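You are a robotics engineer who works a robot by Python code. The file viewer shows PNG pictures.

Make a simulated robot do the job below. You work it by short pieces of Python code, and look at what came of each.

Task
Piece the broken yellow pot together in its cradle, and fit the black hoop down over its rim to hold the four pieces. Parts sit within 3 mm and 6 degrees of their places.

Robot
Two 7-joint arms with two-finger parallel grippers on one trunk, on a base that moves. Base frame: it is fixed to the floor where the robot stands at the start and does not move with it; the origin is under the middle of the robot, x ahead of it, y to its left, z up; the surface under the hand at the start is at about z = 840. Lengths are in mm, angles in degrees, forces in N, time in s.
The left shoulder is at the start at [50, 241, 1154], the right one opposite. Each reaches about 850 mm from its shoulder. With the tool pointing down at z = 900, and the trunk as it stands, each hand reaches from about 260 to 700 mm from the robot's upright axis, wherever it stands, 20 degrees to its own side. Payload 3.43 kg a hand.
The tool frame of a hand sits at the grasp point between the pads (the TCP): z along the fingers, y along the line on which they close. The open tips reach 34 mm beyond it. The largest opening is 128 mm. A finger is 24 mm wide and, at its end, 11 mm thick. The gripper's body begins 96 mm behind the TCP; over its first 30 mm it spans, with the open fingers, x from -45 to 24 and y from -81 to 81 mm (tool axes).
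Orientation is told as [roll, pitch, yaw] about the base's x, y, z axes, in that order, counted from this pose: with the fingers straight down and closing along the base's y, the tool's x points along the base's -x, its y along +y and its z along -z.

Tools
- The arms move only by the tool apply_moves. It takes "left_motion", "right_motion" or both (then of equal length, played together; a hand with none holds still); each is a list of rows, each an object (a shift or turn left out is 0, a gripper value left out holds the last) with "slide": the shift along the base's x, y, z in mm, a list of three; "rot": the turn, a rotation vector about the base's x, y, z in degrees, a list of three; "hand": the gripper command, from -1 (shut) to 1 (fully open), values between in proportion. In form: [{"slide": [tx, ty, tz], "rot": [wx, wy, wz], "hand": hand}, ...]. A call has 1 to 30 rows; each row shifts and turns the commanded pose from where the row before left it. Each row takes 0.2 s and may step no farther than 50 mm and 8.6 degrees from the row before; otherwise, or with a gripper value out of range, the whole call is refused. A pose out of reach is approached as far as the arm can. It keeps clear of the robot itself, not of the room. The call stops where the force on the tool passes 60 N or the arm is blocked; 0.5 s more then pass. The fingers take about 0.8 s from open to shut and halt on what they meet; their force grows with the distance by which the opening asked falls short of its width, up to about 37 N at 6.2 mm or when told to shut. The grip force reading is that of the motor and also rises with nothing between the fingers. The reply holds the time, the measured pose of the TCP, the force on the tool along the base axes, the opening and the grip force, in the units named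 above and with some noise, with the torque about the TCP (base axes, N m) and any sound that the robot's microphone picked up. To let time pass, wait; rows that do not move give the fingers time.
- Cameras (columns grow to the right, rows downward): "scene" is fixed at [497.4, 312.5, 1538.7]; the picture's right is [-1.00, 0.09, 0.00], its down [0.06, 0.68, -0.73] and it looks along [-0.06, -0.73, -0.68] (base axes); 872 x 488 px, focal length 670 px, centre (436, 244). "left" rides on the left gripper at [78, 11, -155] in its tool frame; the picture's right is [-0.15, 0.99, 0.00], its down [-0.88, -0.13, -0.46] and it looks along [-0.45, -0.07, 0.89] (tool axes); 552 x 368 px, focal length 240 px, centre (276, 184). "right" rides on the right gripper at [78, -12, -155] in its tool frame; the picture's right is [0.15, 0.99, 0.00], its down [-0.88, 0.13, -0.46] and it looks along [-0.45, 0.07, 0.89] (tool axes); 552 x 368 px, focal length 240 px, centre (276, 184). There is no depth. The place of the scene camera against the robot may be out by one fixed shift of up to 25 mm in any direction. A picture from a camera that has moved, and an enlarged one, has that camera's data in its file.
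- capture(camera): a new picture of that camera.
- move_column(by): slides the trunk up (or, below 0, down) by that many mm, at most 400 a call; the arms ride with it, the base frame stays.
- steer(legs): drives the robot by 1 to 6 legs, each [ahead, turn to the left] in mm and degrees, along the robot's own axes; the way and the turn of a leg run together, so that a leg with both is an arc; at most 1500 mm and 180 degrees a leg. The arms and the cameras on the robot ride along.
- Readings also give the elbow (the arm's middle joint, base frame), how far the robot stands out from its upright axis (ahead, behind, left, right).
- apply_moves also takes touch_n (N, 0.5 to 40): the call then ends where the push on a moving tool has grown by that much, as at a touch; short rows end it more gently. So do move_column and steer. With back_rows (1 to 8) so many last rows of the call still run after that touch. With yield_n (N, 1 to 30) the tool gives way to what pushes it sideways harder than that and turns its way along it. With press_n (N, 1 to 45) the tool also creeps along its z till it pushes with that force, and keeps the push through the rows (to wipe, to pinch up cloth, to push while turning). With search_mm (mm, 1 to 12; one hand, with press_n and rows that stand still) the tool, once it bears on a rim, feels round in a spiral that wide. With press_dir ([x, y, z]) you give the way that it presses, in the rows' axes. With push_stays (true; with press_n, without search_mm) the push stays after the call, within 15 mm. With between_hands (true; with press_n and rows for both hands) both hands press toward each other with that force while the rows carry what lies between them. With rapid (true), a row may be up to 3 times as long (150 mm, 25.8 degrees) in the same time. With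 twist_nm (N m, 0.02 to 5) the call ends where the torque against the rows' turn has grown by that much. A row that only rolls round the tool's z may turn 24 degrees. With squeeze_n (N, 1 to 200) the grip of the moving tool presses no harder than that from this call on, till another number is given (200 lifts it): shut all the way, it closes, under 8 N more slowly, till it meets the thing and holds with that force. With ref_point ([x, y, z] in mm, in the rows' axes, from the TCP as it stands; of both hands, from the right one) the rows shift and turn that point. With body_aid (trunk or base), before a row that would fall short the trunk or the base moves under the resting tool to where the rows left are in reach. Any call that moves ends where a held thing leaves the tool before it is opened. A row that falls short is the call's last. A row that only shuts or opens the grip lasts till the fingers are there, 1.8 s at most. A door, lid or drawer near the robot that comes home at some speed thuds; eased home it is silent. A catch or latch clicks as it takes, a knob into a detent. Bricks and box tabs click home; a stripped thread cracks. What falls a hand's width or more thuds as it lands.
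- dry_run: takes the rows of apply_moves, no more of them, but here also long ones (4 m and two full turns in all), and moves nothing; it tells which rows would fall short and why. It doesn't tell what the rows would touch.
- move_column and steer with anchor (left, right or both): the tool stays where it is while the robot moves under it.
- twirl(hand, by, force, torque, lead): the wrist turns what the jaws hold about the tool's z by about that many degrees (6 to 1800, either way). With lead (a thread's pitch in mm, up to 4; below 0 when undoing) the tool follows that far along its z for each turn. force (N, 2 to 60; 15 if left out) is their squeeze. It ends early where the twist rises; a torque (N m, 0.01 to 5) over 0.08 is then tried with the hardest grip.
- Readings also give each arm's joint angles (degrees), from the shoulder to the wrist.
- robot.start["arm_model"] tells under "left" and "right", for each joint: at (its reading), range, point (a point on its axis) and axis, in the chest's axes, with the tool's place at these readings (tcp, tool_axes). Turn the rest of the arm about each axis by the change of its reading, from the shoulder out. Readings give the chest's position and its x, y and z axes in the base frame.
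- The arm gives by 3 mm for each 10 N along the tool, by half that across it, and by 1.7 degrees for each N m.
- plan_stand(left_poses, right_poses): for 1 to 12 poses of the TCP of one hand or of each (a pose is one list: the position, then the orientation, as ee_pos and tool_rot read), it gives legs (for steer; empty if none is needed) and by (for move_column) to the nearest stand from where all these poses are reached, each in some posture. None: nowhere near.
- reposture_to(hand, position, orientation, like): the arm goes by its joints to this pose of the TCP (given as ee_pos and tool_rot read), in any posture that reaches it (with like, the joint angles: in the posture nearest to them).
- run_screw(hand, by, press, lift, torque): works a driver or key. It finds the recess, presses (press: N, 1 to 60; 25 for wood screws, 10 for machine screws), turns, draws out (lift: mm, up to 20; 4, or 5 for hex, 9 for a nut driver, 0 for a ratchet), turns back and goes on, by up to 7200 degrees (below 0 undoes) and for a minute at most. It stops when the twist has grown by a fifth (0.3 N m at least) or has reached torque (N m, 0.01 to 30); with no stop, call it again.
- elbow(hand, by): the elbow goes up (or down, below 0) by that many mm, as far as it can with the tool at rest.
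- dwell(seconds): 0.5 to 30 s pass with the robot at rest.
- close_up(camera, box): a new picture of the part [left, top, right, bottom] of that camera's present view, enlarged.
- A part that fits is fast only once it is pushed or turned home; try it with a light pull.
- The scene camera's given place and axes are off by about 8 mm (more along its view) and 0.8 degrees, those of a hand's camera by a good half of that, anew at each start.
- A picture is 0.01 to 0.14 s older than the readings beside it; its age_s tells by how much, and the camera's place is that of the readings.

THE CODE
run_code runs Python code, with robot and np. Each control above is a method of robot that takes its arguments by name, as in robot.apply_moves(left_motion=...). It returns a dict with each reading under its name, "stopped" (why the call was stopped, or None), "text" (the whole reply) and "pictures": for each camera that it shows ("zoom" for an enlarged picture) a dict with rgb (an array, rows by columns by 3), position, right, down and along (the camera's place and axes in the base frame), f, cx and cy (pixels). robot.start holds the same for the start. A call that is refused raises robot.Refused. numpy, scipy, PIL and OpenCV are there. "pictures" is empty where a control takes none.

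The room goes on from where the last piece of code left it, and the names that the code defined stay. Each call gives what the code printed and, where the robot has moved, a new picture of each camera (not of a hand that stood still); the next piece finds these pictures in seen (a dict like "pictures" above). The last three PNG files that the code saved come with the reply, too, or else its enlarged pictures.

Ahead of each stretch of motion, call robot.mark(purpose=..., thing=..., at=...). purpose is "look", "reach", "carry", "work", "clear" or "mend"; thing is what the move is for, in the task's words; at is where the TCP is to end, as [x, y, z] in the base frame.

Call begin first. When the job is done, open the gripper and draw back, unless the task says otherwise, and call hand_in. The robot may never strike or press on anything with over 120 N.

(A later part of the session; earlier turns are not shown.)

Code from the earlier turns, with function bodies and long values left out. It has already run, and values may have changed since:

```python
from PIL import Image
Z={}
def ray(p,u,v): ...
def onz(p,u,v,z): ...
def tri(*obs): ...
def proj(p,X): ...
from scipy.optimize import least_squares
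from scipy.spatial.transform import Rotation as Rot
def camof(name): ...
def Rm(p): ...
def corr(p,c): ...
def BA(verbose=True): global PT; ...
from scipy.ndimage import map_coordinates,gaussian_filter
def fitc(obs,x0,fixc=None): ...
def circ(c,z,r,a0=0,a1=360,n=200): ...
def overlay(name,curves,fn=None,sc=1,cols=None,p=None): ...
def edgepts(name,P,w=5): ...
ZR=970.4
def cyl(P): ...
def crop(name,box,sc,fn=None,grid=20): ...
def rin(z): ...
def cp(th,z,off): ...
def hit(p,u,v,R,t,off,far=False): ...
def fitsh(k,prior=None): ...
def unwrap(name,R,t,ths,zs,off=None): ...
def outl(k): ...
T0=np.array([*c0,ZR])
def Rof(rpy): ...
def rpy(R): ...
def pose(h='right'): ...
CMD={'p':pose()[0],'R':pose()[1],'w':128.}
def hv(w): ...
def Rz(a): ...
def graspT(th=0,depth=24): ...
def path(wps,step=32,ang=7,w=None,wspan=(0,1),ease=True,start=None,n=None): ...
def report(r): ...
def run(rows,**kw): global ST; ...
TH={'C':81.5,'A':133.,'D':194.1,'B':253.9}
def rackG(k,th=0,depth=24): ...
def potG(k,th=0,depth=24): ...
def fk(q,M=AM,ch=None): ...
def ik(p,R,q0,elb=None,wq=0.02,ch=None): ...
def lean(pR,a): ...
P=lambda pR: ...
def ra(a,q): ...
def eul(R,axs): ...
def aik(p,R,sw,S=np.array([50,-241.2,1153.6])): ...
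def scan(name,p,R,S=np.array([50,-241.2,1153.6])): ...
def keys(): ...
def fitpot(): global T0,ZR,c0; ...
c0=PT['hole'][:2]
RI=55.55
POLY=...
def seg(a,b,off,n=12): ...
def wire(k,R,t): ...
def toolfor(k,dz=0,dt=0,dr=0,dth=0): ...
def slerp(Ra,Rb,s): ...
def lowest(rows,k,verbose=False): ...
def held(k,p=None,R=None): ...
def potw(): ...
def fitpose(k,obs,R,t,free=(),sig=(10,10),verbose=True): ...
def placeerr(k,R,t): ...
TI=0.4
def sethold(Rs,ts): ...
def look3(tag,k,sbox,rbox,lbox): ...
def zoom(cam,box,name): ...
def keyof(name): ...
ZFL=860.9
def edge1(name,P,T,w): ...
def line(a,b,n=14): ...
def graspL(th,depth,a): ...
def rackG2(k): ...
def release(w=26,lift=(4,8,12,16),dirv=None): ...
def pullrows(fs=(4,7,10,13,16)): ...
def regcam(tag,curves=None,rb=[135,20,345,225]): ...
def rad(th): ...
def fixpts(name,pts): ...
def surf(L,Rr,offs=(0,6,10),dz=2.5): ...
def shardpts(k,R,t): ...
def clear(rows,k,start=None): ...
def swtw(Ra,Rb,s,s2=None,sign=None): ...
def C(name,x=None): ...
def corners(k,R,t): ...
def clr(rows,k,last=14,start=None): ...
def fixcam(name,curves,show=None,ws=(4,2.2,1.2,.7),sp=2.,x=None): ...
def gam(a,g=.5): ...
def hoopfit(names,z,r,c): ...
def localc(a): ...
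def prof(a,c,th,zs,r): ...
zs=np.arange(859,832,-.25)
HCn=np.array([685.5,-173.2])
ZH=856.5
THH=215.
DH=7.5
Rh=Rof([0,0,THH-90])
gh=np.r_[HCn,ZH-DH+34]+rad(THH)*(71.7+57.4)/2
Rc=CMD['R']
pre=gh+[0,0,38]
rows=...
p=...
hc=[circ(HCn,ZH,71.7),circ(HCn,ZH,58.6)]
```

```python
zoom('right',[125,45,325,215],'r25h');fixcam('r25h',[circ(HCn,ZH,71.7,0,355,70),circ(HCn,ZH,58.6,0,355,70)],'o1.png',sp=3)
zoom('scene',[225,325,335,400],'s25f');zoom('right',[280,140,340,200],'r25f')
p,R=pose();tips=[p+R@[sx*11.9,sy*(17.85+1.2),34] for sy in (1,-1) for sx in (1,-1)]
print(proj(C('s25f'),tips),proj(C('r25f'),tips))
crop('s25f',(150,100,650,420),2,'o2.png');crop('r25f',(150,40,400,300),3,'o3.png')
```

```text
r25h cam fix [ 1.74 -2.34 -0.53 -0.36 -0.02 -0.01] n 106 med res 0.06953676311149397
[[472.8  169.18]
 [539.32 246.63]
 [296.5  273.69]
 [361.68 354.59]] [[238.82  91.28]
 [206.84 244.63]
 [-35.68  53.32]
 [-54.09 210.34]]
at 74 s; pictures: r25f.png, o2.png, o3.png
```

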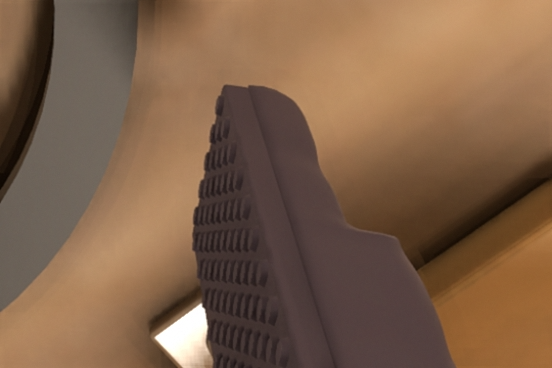

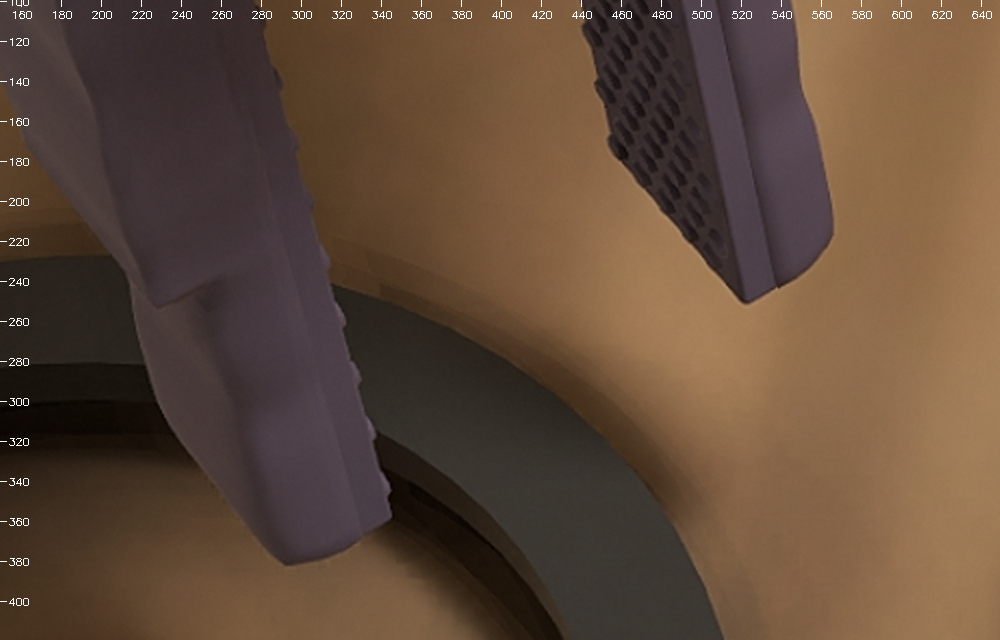

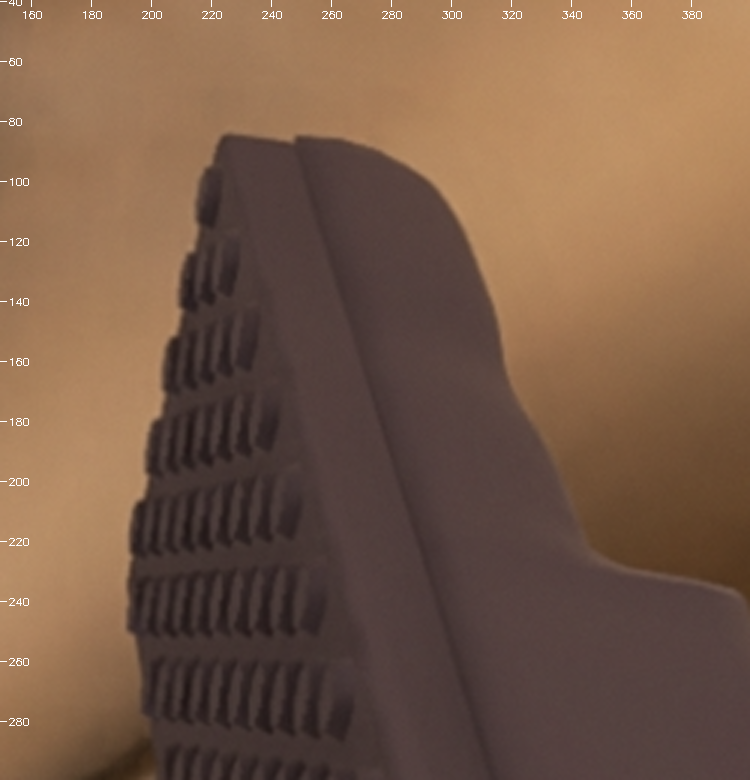

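```python
for a,b,t in [((455,174),(224,85),tips[0]),((522,251),(193,245),tips[1])]:
    X,e=tri((C('s25f'),*a),(C('r25f'),*b));print(X,e,'minus reading',X-t)
print(localc('s25f'))
print(onz(C('s25f'),522,251,887.2)-tips[1],onz(C('s25f'),345,358,887.2)-tips[3])
```

```text
[ 626.03 -229.56  887.7 ] [0.5, 0.5] minus reading [2.78 0.91 0.45]
[ 612.04 -209.69  888.44] [0.6, 0.6] minus reading [2.48 1.31 1.23]
[ 686.68 -173.53    1.  ]
[ 3.19  0.74 -0.01] [2.97 0.54 0.05]
at 74 s; pictures: none, as the robot has not moved
```

```python
gh2=CMD['p']+[-1.4,-1.3,-39.2]
r=run(path([(gh2,Rh)],step=16,w=28,wspan=(0.3,1)))
r=run([{'hand':-1},{'slide':[0,0,0]}],squeeze_n=200);CMD['w']=0
zoom('scene',[225,335,335,410],'s26f');zoom('right',[235,115,325,200],'r26f')
```

```text
t 75.0 stop None p [632.5, -210.6, 881.4] rot [0.1, 0.1, 125.2] F [0.5, 0.5, 0.0] T [-0.03, 0.03, -0.03] w 27.7 g 0.0 q [89.9, 17.2, -100.7, 41.7, 98.0, -82.9, -101.0] elb [351.3, -311.7, 1150.8]
["right joints allow a turn about the tool's z of: [270.0, -70.0]"]
meas-cmd [ 1.27  0.92 -0.4 ] [-0.14  0.02  0.2 ]
t 76.0 stop None p [632.4, -210.8, 881.5] rot [0.2, 0.1, 125.2] F [0.0, -0.7, -0.2] T [-0.03, 0.02, 0.01] w 13.1 g 37.1 q [89.9, 17.2, -100.7, 41.7, 98.0, -83.0, -101.1] elb [351.3, -311.7, 1150.8]
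["right joints allow a turn about the tool's z of: [270.0, -70.0]"]
meas-cmd [ 1.17  0.72 -0.3 ] [-0.2   0.11  0.2 ]
at 76 s; pictures: scene, right, s26f.png, r26f.png
```

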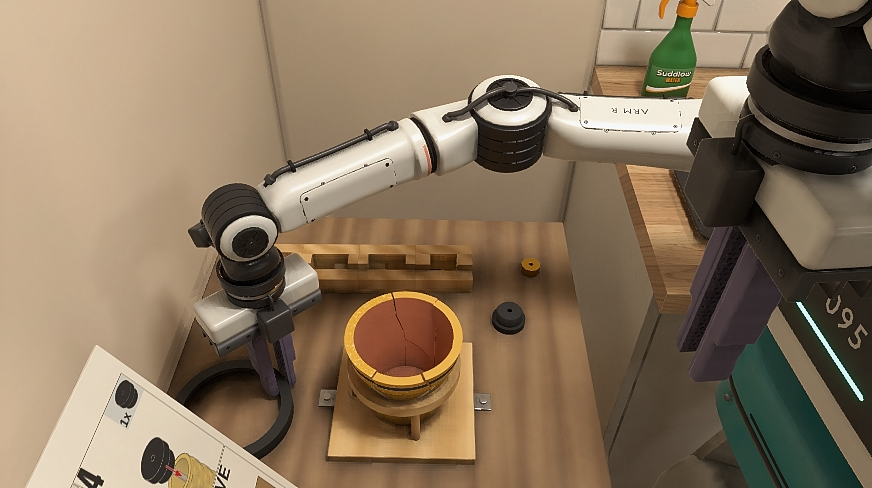

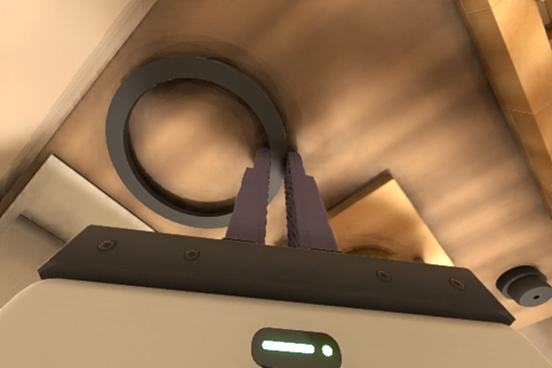

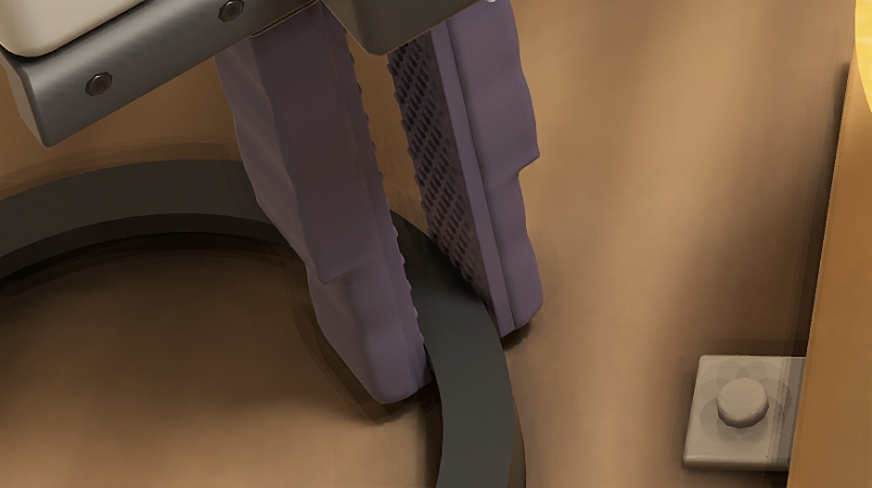

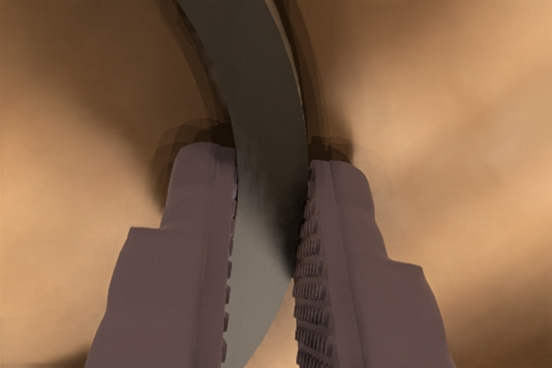

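```python
zoom('right',[95,45,315,240],'r26h')
hold_h=CMD['R'].T@(np.r_[HCn,ZH]-CMD['p'])
tgt=np.r_[c0,ZR+6]-CMD['R']@hold_h
robot.mark(purpose='carry',thing='black hoop',at=tgt.round().tolist())
r=run([{'slide':[0,0,z]} for z in (3,6,10,13,13,6)])
zoom('right',[95,45,315,240],'r27h');zoom('scene',[150,310,320,460],'s27h')
Image.fromarray(np.hstack([Z['r26h']['rgb'],Z['r27h']['rgb']])).save('o1.png')
overlay('s27h',[circ(HCn+[1,0],ZH+51,71.7),circ(HCn+[1,0],ZH+51,58.6)],'o2.png')
```

```text
t 77.7 stop None p [632.1, -212.8, 933.3] rot [0.1, 0.1, 125.2] F [0.7, -0.7, -0.5] T [-0.05, 0.03, 0.0] w 13.1 g 37.6 q [95.9, 17.6, -101.9, 42.5, 101.2, -87.5, -101.1] elb [350.5, -315.7, 1178.4]
["right joints allow a turn about the tool's z of: [270.0, -70.0]"]
meas-cmd [ 0.87 -1.28  0.5 ] [-0.14  0.02  0.2 ]
at 78 s; pictures: scene, right, s27h.png, o1.png, o2.png
```

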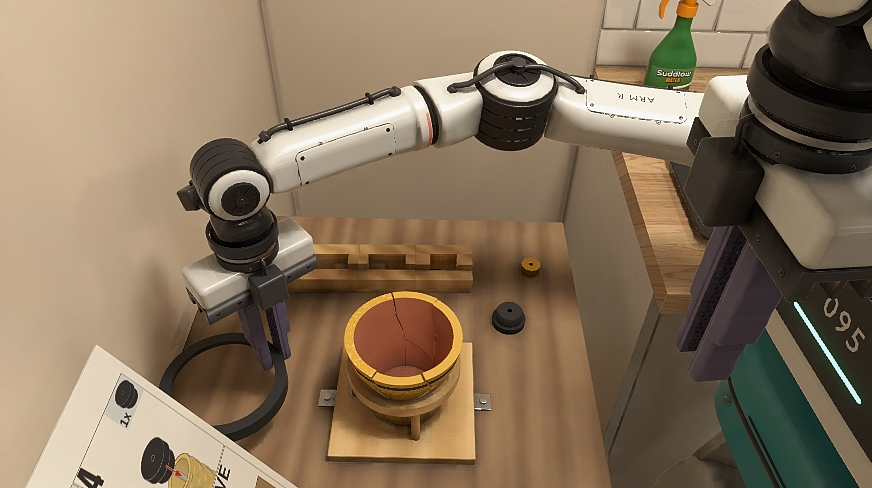

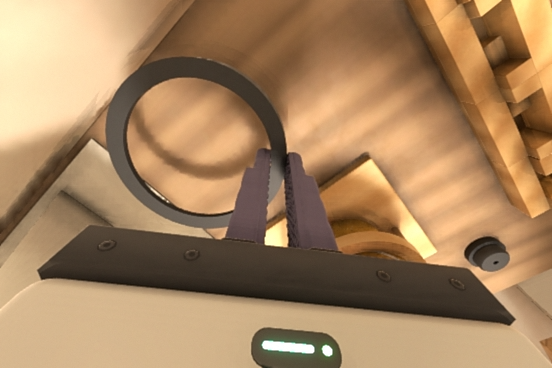

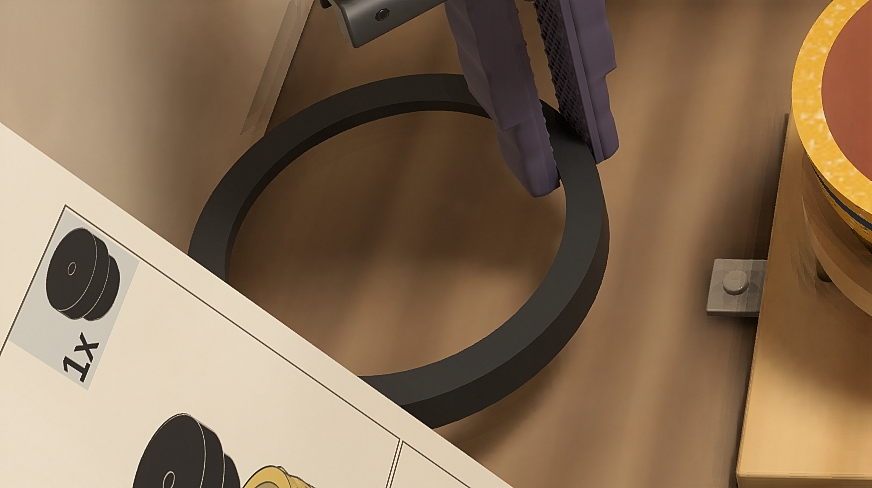

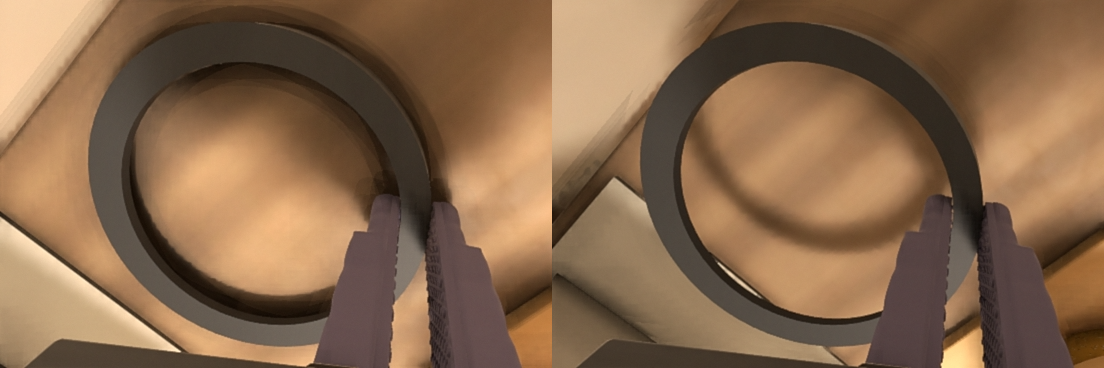

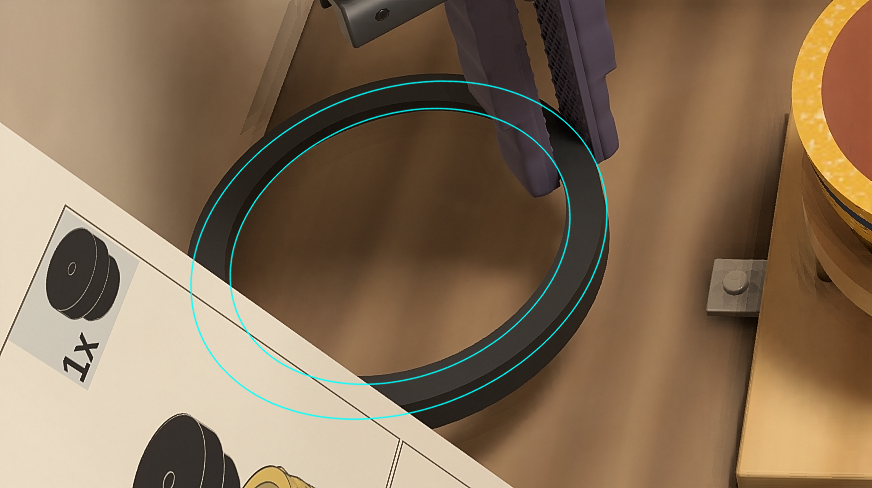

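```python
tg=np.r_[c0+[-.4,0],ZR+6]-CMD['R']@hold_h;print(tg)
p0=CMD['p'];hov=tg+[0,0,20]
rows=path([(p0+[-12,0,62],Rh),(np.array([570,-211,hov[2]+18]),Rh),(np.array([470,hov[1],hov[2]+17]),Rh),(hov+[5,0,8],Rh),(hov,Rh)],step=28)
p=p0.copy()
for row in rows: p=p+row['slide'];hc_=p+Rh@hold_h;print(p,'gap xy',round(np.linalg.norm(hc_[:2]-c0)-71.7-67.2),'bottom over rim',round(hc_[2]-18-ZR))
d=robot.dry_run(right_motion=rows)['text'];print(d);assert 'every row' in d
r=run(rows)
zoom('scene',[330,270,480,410],'s28');zoom('left',[135,160,230,260],'l28');zoom('right',[95,45,335,245],'r28')
```

```text
[ 423.34 -216.1   999.51]
[ 630.91 -211.52  942.65] gap xy 68 bottom over rim -69
[ 628.42 -211.52  962.57] gap xy 66 bottom over rim -49
[ 622.34 -211.52  986.1 ] gap xy 60 bottom over rim -25
[ 612.49 -211.46 1007.09] gap xy 50 bottom over rim -4
[ 593.04 -211.18 1027.7 ] gap xy 30 bottom over rim 16
[ 570.51 -211.   1037.51] gap xy 8 bottom over rim 26
[ 547.58 -211.76 1037.46] gap xy -15 bottom over rim 26
[ 522.28 -213.51 1037.29] gap xy -40 bottom over rim 26
[ 496.1  -215.27 1036.99] gap xy -67 bottom over rim 25
[ 470.54 -216.1  1036.53] gap xy -92 bottom over rim 25
[ 444.03 -216.1  1033.24] gap xy -119 bottom over rim 22
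[ 427.92 -216.1  1027.22] gap xy -135 bottom over rim 16
[ 423.34 -216.1  1019.52] gap xy -139 bottom over rim 8
every row is in reach
t 80.6 stop None p [422.8, -216.8, 1018.3] rot [0.2, 0.1, 125.1] F [-0.1, 0.4, -0.4] T [0.01, 0.07, -0.01] w 13.1 g 37.1 q [111.0, 49.1, -97.5, 108.6, 105.7, -93.8, -65.9] elb [254.6, -458.8, 1229.4]
["right joints allow a turn about the tool's z of: [250.0, -100.0]"]
meas-cmd [-0.54 -0.7  -1.22] [-0.2   0.11  0.1 ]
at 81 s; pictures: scene, right, s28.png, l28.png, r28.png
```

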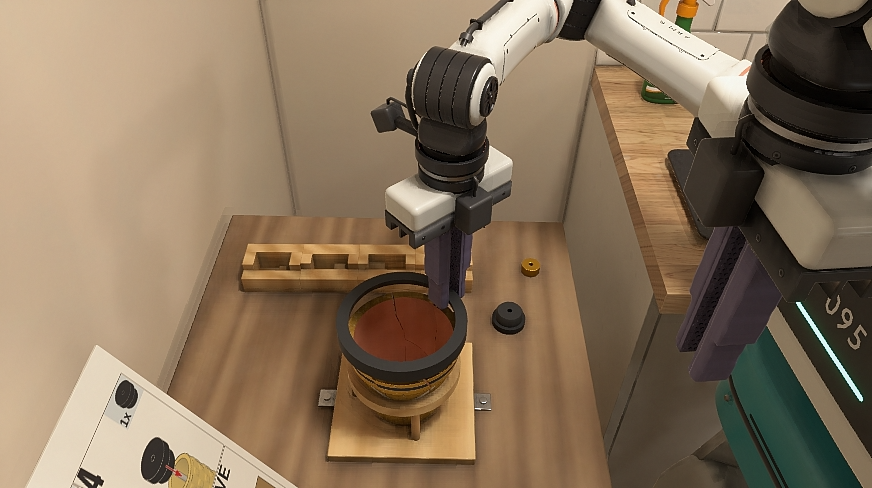

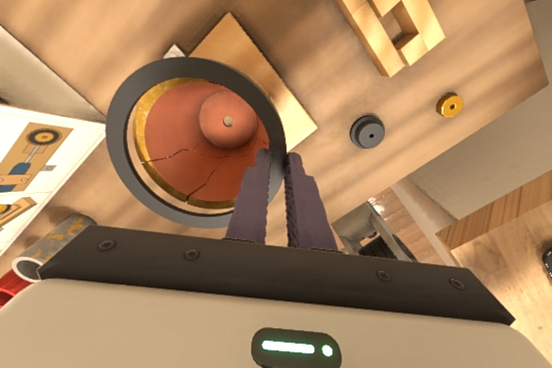

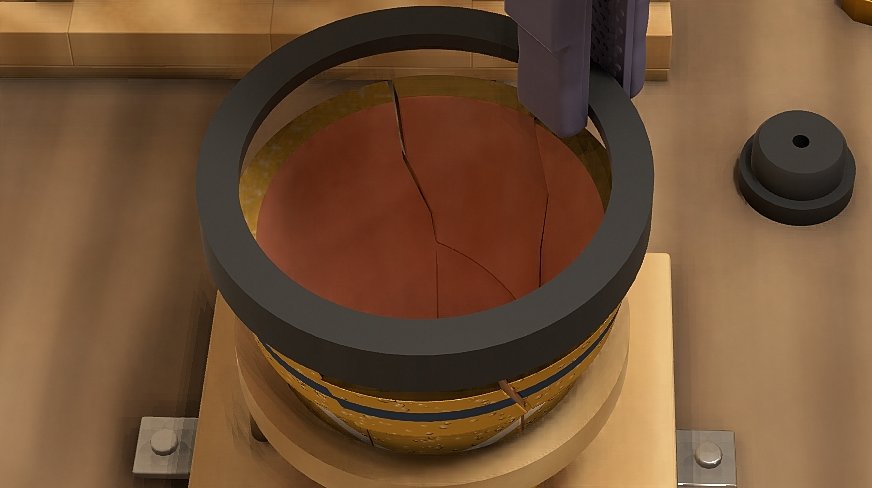

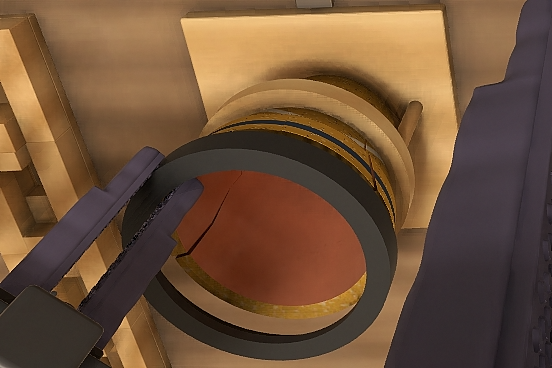

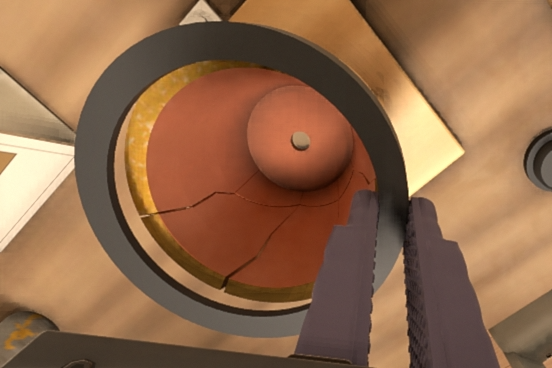

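```python
def hoopcurves(a,ctr):
    d=ctr[:2]-C(a)['position'][:2];th=np.degrees(np.arctan2(d[1],d[0]));o=np.zeros(2)
    return [circ(o,0,71.7,th-80,th+80,36),circ(o,-6,58.6,th-65,th+65,26),circ(o,0,58.6,th+105,th+255,36),circ(o,-17.8,71.7,th+110,th+250,30)]
def hoopfit2(names,x,show=True):
    tf=lambda x,P:P@Rot.from_rotvec(np.radians([x[3],x[4],0])).as_matrix().T+x[:3]
    for wmm in (3,1.5,.8):
        E=[]
        for a in names:
            mm=np.linalg.norm(x[:3]-C(a)['position'])/Z[a]['f']
            Ri=Rot.from_rotvec(np.radians([x[3],x[4],0])).as_matrix();e=[]
            for cv in hoopcurves(a,x):
                W=tf(x,cv);e+=edge1(a,W,np.gradient(W,axis=0)*.1,max(wmm/mm,2))
            E.append((C(a),(np.array([k[0] for k in e])-x[:3])@Ri,np.array([k[1] for k in e]),np.array([k[2] for k in e]),mm))
        f=lambda x:np.concatenate([((proj(q,tf(x,X))-U)*N).sum(1)*mm/(.25 if wmm<2 else .8) for q,X,U,N,mm in E])
        s=least_squares(f,x,loss='cauchy');x=s.x
    print(names,'centre-pot',x[:3]-[*c0,ZR+6],'tilt',x[3:],'med',round(np.median(abs(s.fun))*.25,2))
    if show:
        for i,a in enumerate(names): overlay(a,[tf(x,cv) for cv in hoopcurves(a,x)],f'o{i+1}.png',sc=1 if a[0]=='s' else 2)
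    return x
x0=np.r_[c0,ZR+26,0,0]
xh=hoopfit2(['s28','l28'],x0)
fixcam('r28',[circ(c0,ZR,RI,-50,54,40),circ(c0,ZFL,37.5,0,360,40),circ(c0,ZFL,6.9,0,360,16),circ(c0,ZR,RI+10.1,10,54,14)],x=np.array([1.5,-2,-.5,-.2,0,0]))
xh=hoopfit2(['s28','l28','r28'],xh)
print('tip',onz(C('s28'),586,128,xh[2]-8))
```

```text
['s28', 'l28'] centre-pot [ 0.8  -1.24 20.89] tilt [ 0.08 -0.16] med 0.16
r28 cam fix [ 1.79 -0.93  0.11 -0.28 -0.09 -0.01] n 99 med res 0.12954747007654951
['s28', 'l28', 'r28'] centre-pot [ 0.76 -1.11 21.04] tilt [ 0.17 -0.12] med 0.13
tip [ 425.61 -198.78  987.25]
at 81 s; pictures: o1.png, o2.png, o3.png
```

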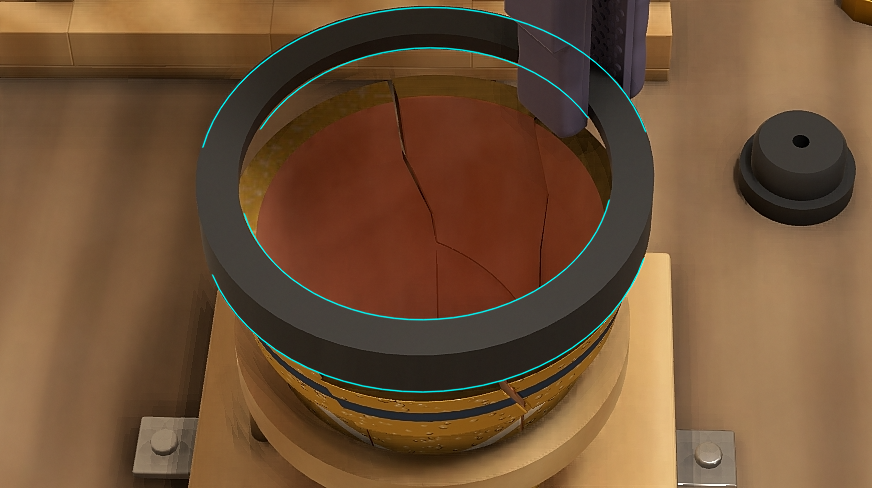

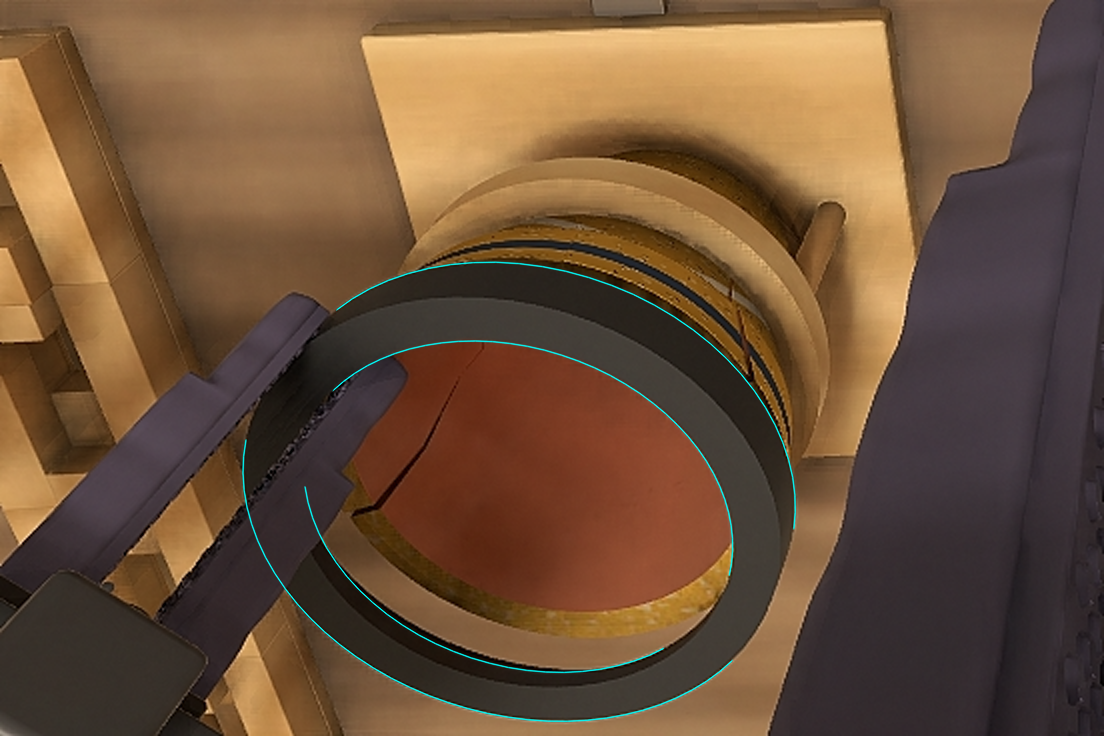

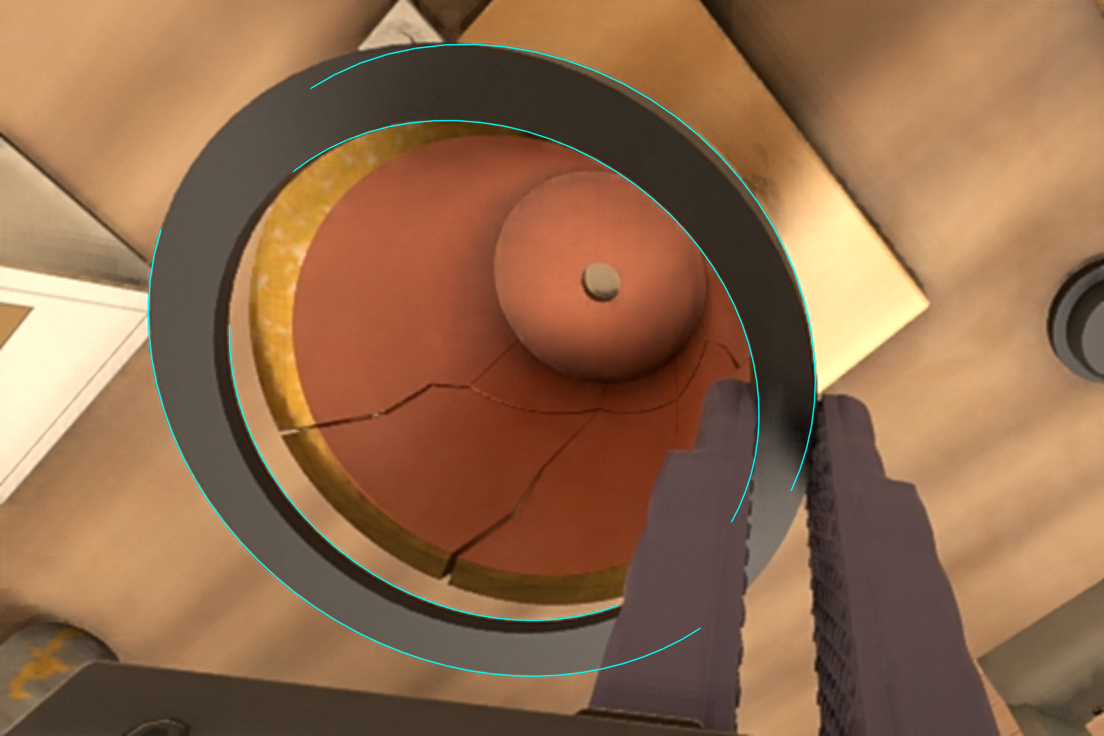

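```python
robot.mark(purpose='work',thing='black hoop',at=(CMD['p']+[-1.1,1.15,-20]).round().tolist())
rows=[{'slide':[-.6,.6,-2.5]},{'slide':[-.5,.55,-3]}]+[{'slide':[0,0,-z]} for z in (2.5,2.2,2,2,2,1.7,1.5,1.5,1.5)]
r=run(rows,touch_n=6)
zoom('scene',[330,275,480,415],'s29');zoom('left',[135,160,230,260],'l29');zoom('right',[95,45,335,245],'r29')
xh=hoopfit2(['s29','l29'],np.r_[c0,ZR+6+2,0,0],show=False)
```

```text
t 83.2 stop stopped in row 11 (right hand): the force on the tool changed by as much as was asked; the commanded pose now lies on the row's line, as far along as the tool got p [422.8, -216.8, 1002.8] rot [0.1, 0.1, 125.2] F [0.2, -0.4, 1.5] T [-0.01, 0.01, 0.03] w 13.1 g 36.7 q [109.0, 49.5, -98.0, 109.8, 103.8, -92.2, -65.4] elb [254.3, -466.5, 1225.6]
["right joints allow a turn about the tool's z of: [240.0, -100.0]", "stopped in row 11 (right hand): the force on the tool changed by as much as was asked; the commanded pose now lies on the row's line, as far along as the tool got"]
meas-cmd [ 0.56 -1.85  5.68] [-0.14  0.02  0.2 ]
['s29', 'l29'] centre-pot [-0.15 -0.83  4.61] tilt [-0.08 -0.06] med 0.16
at 83 s; pictures: scene, right, s29.png, l29.png, r29.png
```

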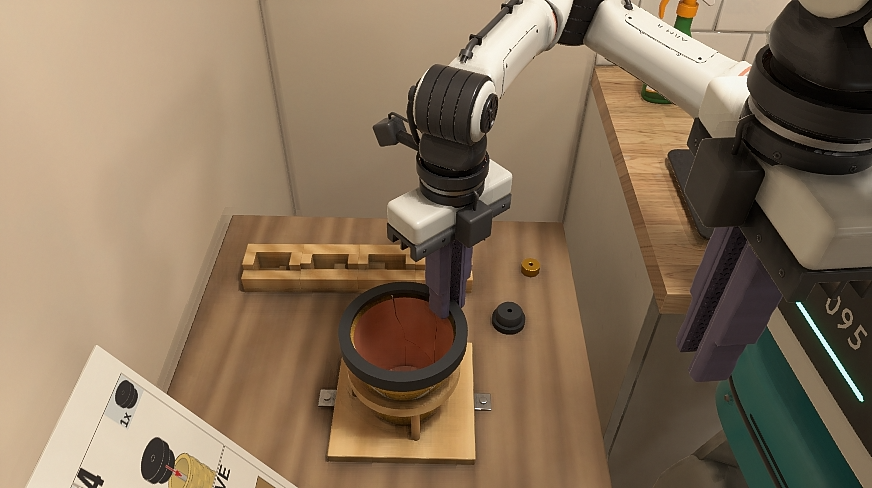

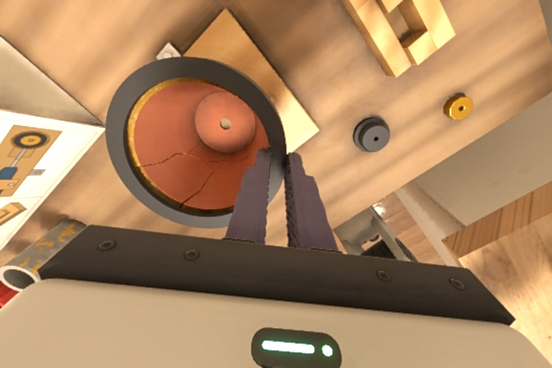

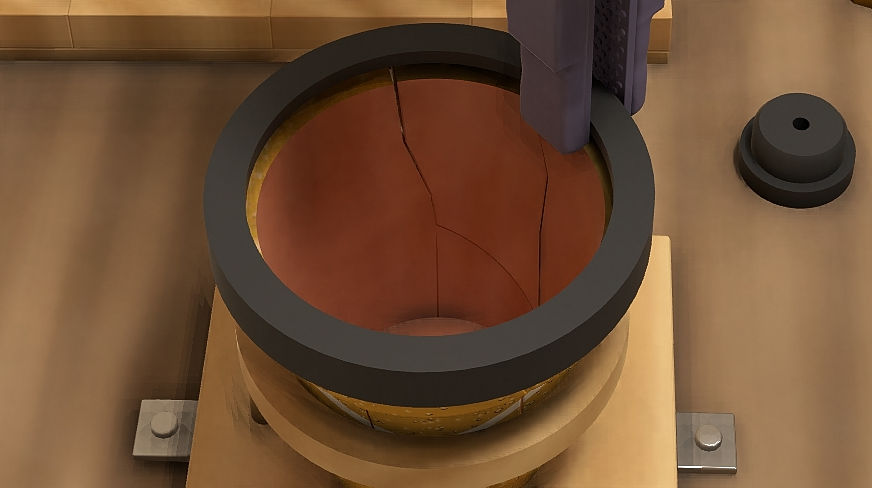

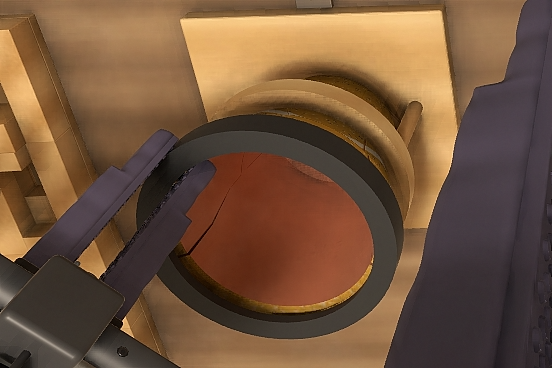

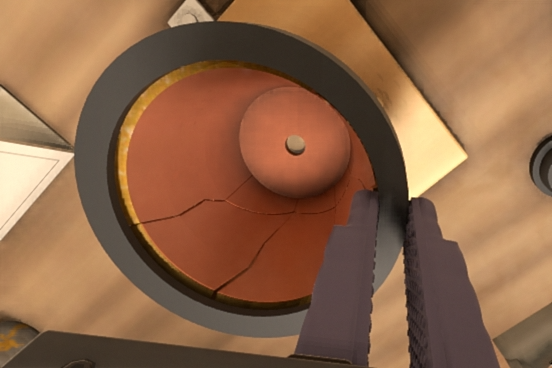

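```python
robot.mark(purpose='clear',thing='black hoop',at=(CMD['p']+[0,0,16]).round().tolist())
r=run([{'slide':[0,0,1.]},{'hand':hv(23)},{'slide':[0,0,4]},{'slide':[0,0,7]},{'slide':[0,0,4]}])
zoom('scene',[330,275,480,415],'s30');zoom('left',[135,160,230,260],'l30');zoom('right',[95,45,335,245],'r30')
xh=hoopfit2(['s30','l30'],np.r_[c0,ZR+6+1.5,0,0],show=False)
```

```text
t 85.0 stop None p [422.4, -216.3, 1017.0] rot [0.2, 0.1, 125.2] F [0.5, -0.9, -0.2] T [0.03, -0.01, 0.0] w 23.7 g 0.0 q [110.3, 49.3, -96.8, 109.2, 105.3, -94.0, -65.5] elb [256.6, -461.6, 1230.1]
["right joints allow a turn about the tool's z of: [240.0, -100.0]"]
meas-cmd [-0.4  0.5 -1.8] [-0.06  0.08 -0.  ]
['s30', 'l30'] centre-pot [-0.31  0.03 -0.08] tilt [-0.08 -0.02] med 0.16
at 85 s; pictures: scene, right, s30.png, l30.png, r30.png
```

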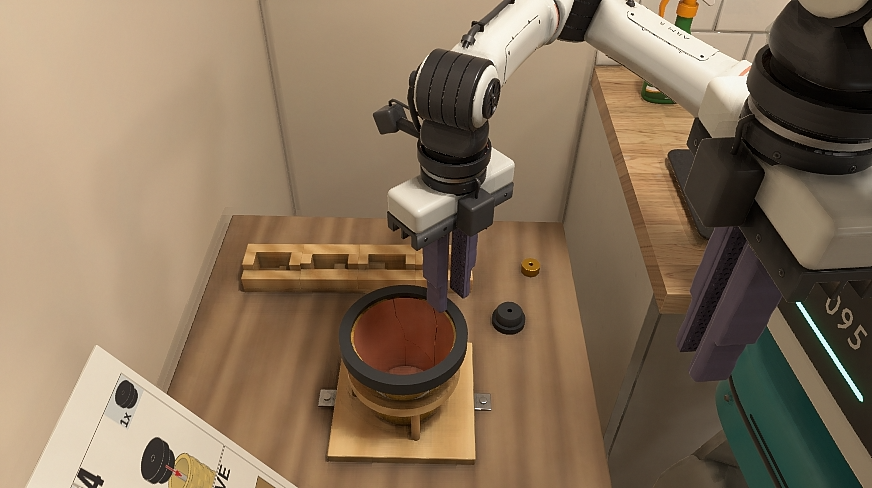

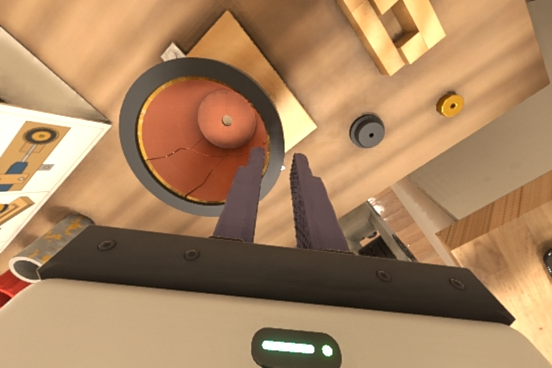

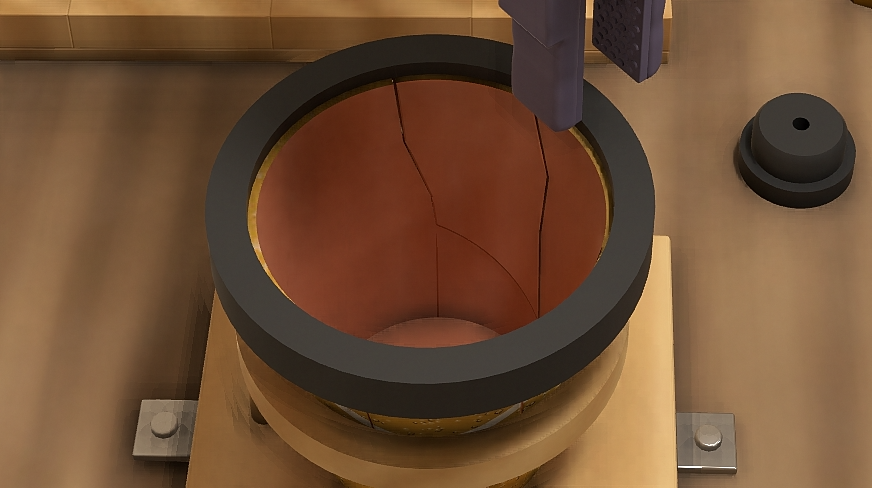

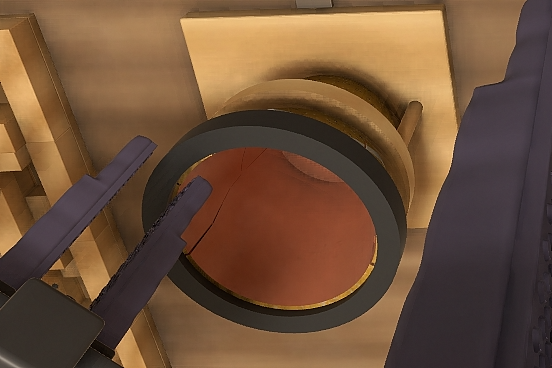

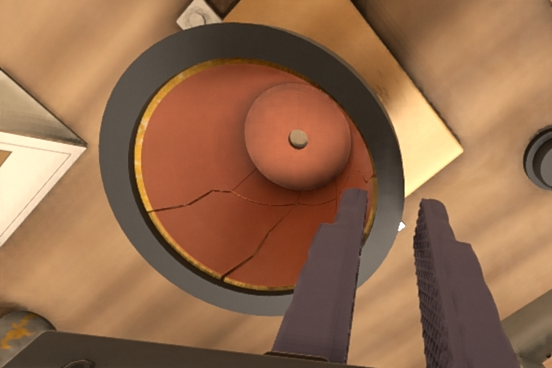

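```python
p0=CMD['p'];end=np.array([345,-285,1110.])
robot.mark(purpose='clear',thing='black hoop',at=end.tolist())
rows=path([(p0+[-10,-9,42],CMD['R']),(end,CMD['R'])],w=128,wspan=(.3,.9),step=28)
lrows=[{'slide':[0,0,0],'hand':min(-.8+1.8*(i+1)/5,1)} for i in range(len(rows))]
d=robot.dry_run(right_motion=rows,left_motion=lrows)['text'];print(d);assert 'every row' in d
zoom('left',[150,180,225,255],'l30b');zoom('right',[120,50,290,220],'r30b')
r=run(rows,left_motion=lrows)
zoom('scene',[335,280,475,420],'s31');zoom('scene',[335,340,475,425],'s31b')
xh=hoopfit2(['s31','l30'],xh,show=False)
fixcam('r30b',[circ(c0,ZR,RI,-78,54,40),circ(c0,ZFL,37.5,0,360,40),circ(c0,ZFL,6.9,0,360,16)],x=np.array([1.5,-1.5,0,-.2,0,0]))
for k,(a,b) in {'stump':(-75,50),'C':(60,102),'A':(110,157),'D':(163,226),'B':(232,276)}.items():
    for im in ['s31','l30b','r30b']:
        pts=edgepts(im,circ(c0,ZR,56.2,a,b,12),5);v=[cyl(onz(C(im),u,w,ZR))[0] for u,w in pts]
        if len(v)>5: print(k,im,np.round(np.percentile(v,[20,50,80]),1))
Image.fromarray(Z['r30b']['rgb']).save('r30b.png')
```

```text
every row is in reach
t 87.0 stop None p [344.7, -283.4, 1109.4] rot [0.1, 0.2, 125.2] F [-0.9, -0.1, 0.0] T [-0.02, 0.0, -0.03] w 127.9 g 0.1 q [122.5, 63.9, -89.7, 116.8, 117.2, -109.3, -67.4] elb [180.4, -511.2, 1237.1]
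["left joints allow a turn about the tool's z of: [90.0, -290.0]", "right joints allow a turn about the tool's z of: [250.0, -100.0]"]
meas-cmd [-0.3  1.6 -0.6] [-0.08 -0.06 -0.  ]
['s31', 'l30'] centre-pot [-0.37  0.09  0.04] tilt [-0.14  0.03] med 0.16
r30b cam fix [-1.24 -3.34 -4.03  0.65 -1.72 -0.  ] n 79 med res 0.16142428819453103
stump s31 [55.8 55.9 56. ]
stump l30b [55.6 56.9 58.2]
stump r30b [55.5 55.7 56.2]
C l30b [55.8 56.4 57.5]
C r30b [55.8 56.1 56.4]
A s31 [55.2 56.  57. ]
A l30b [54.5 54.6 54.7]
A r30b [56.3 57.7 58.2]
D l30b [55.4 56.2 57.2]
B l30b [54.8 57.  57.9]
B r30b [56.1 56.8 57.3]
at 87 s; pictures: scene, right, left, s31.png, s31b.png, r30b.png
```

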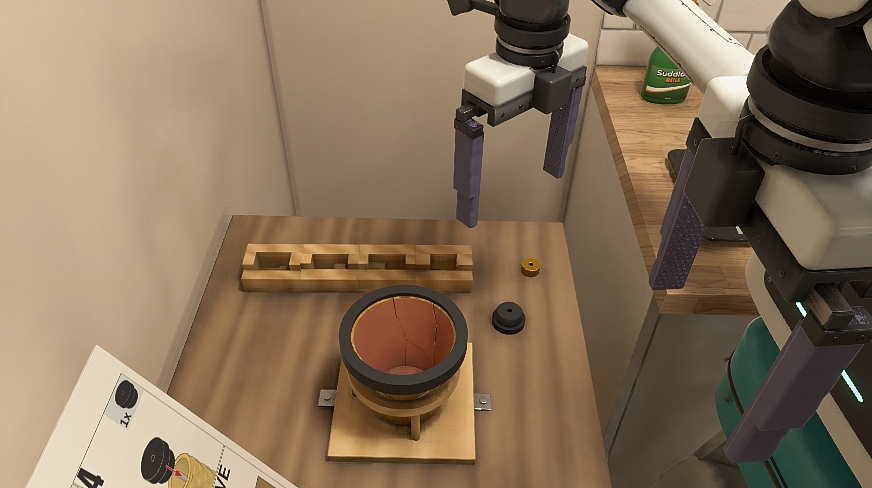

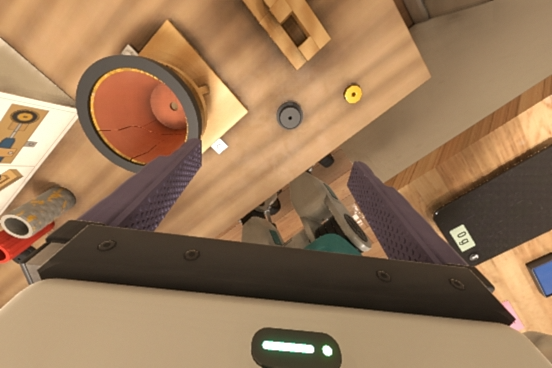

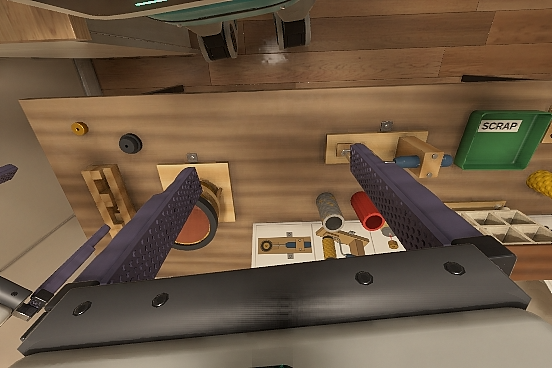

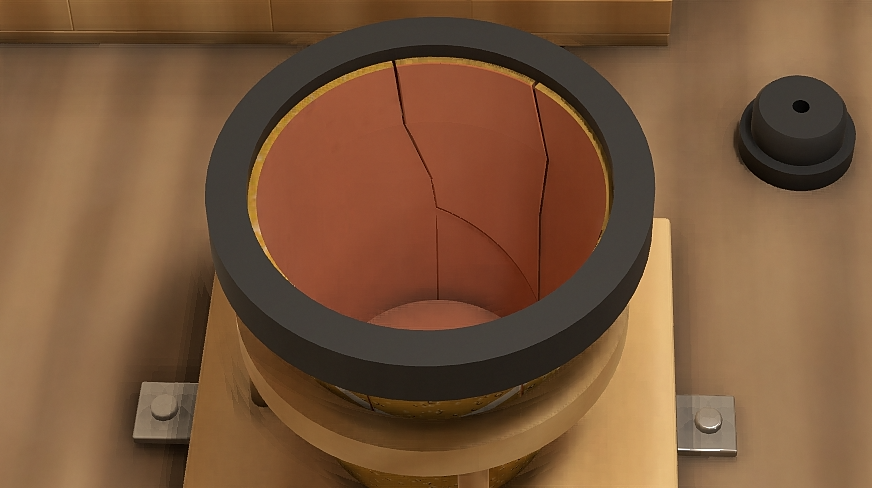

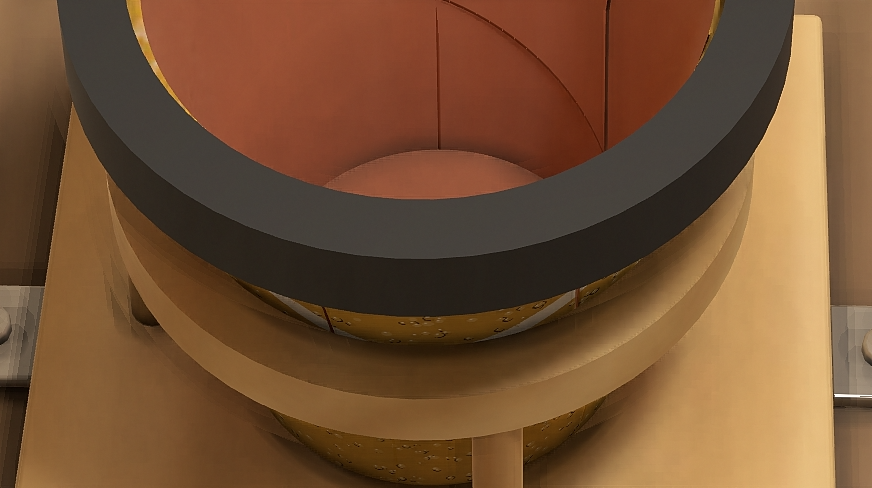

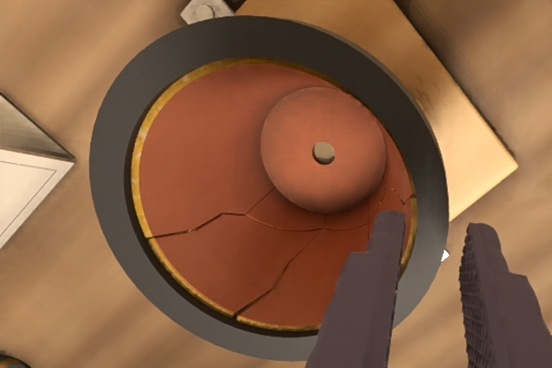

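```python
hcv=[circ(xh[:2],xh[2],71.7,-60,150,60),circ(xh[:2],xh[2],58.6,-60,150,60),circ(c0,ZFL,37.5,0,360,40),circ(c0,ZFL,6.9,0,360,16)]
fixcam('r30b',hcv,x=np.array([1.5,-1.,.5,-.2,0,0]),ws=(2.5,1.2,.7))
def ideal(k):
    L,Rr=POLY[k]['L'],POLY[k]['R'];c=[seg(L[0],Rr[0],TI),seg(L[3],Rr[3],TI)]+[seg(E[i],E[i+1],TI) for E in (L,Rr) for i in range(3)]
    return [x@Rz(TH[k]).T+T0 for x in c]
overlay('r30b',sum([ideal(k) for k in 'CAD'],[]),'o1.png',sc=2.4)
im=overlay('s31',sum([ideal(k) for k in 'BD'],[]),sc=2.4);Image.fromarray(im[80:860,780:1560]).save('o2.png')
print('rack moved',onz(C('s20'),305,334,878.5)-onz(C('s_re'),259,203,878.5))
```

```text
r30b cam fix [ 3.43 -1.58 -0.63 -0.08 -0.05 -0.01] n 161 med res 0.10053975548791876
rack moved [0.23 1.63 0.  ]
at 87 s; pictures: o1.png, o2.png
```

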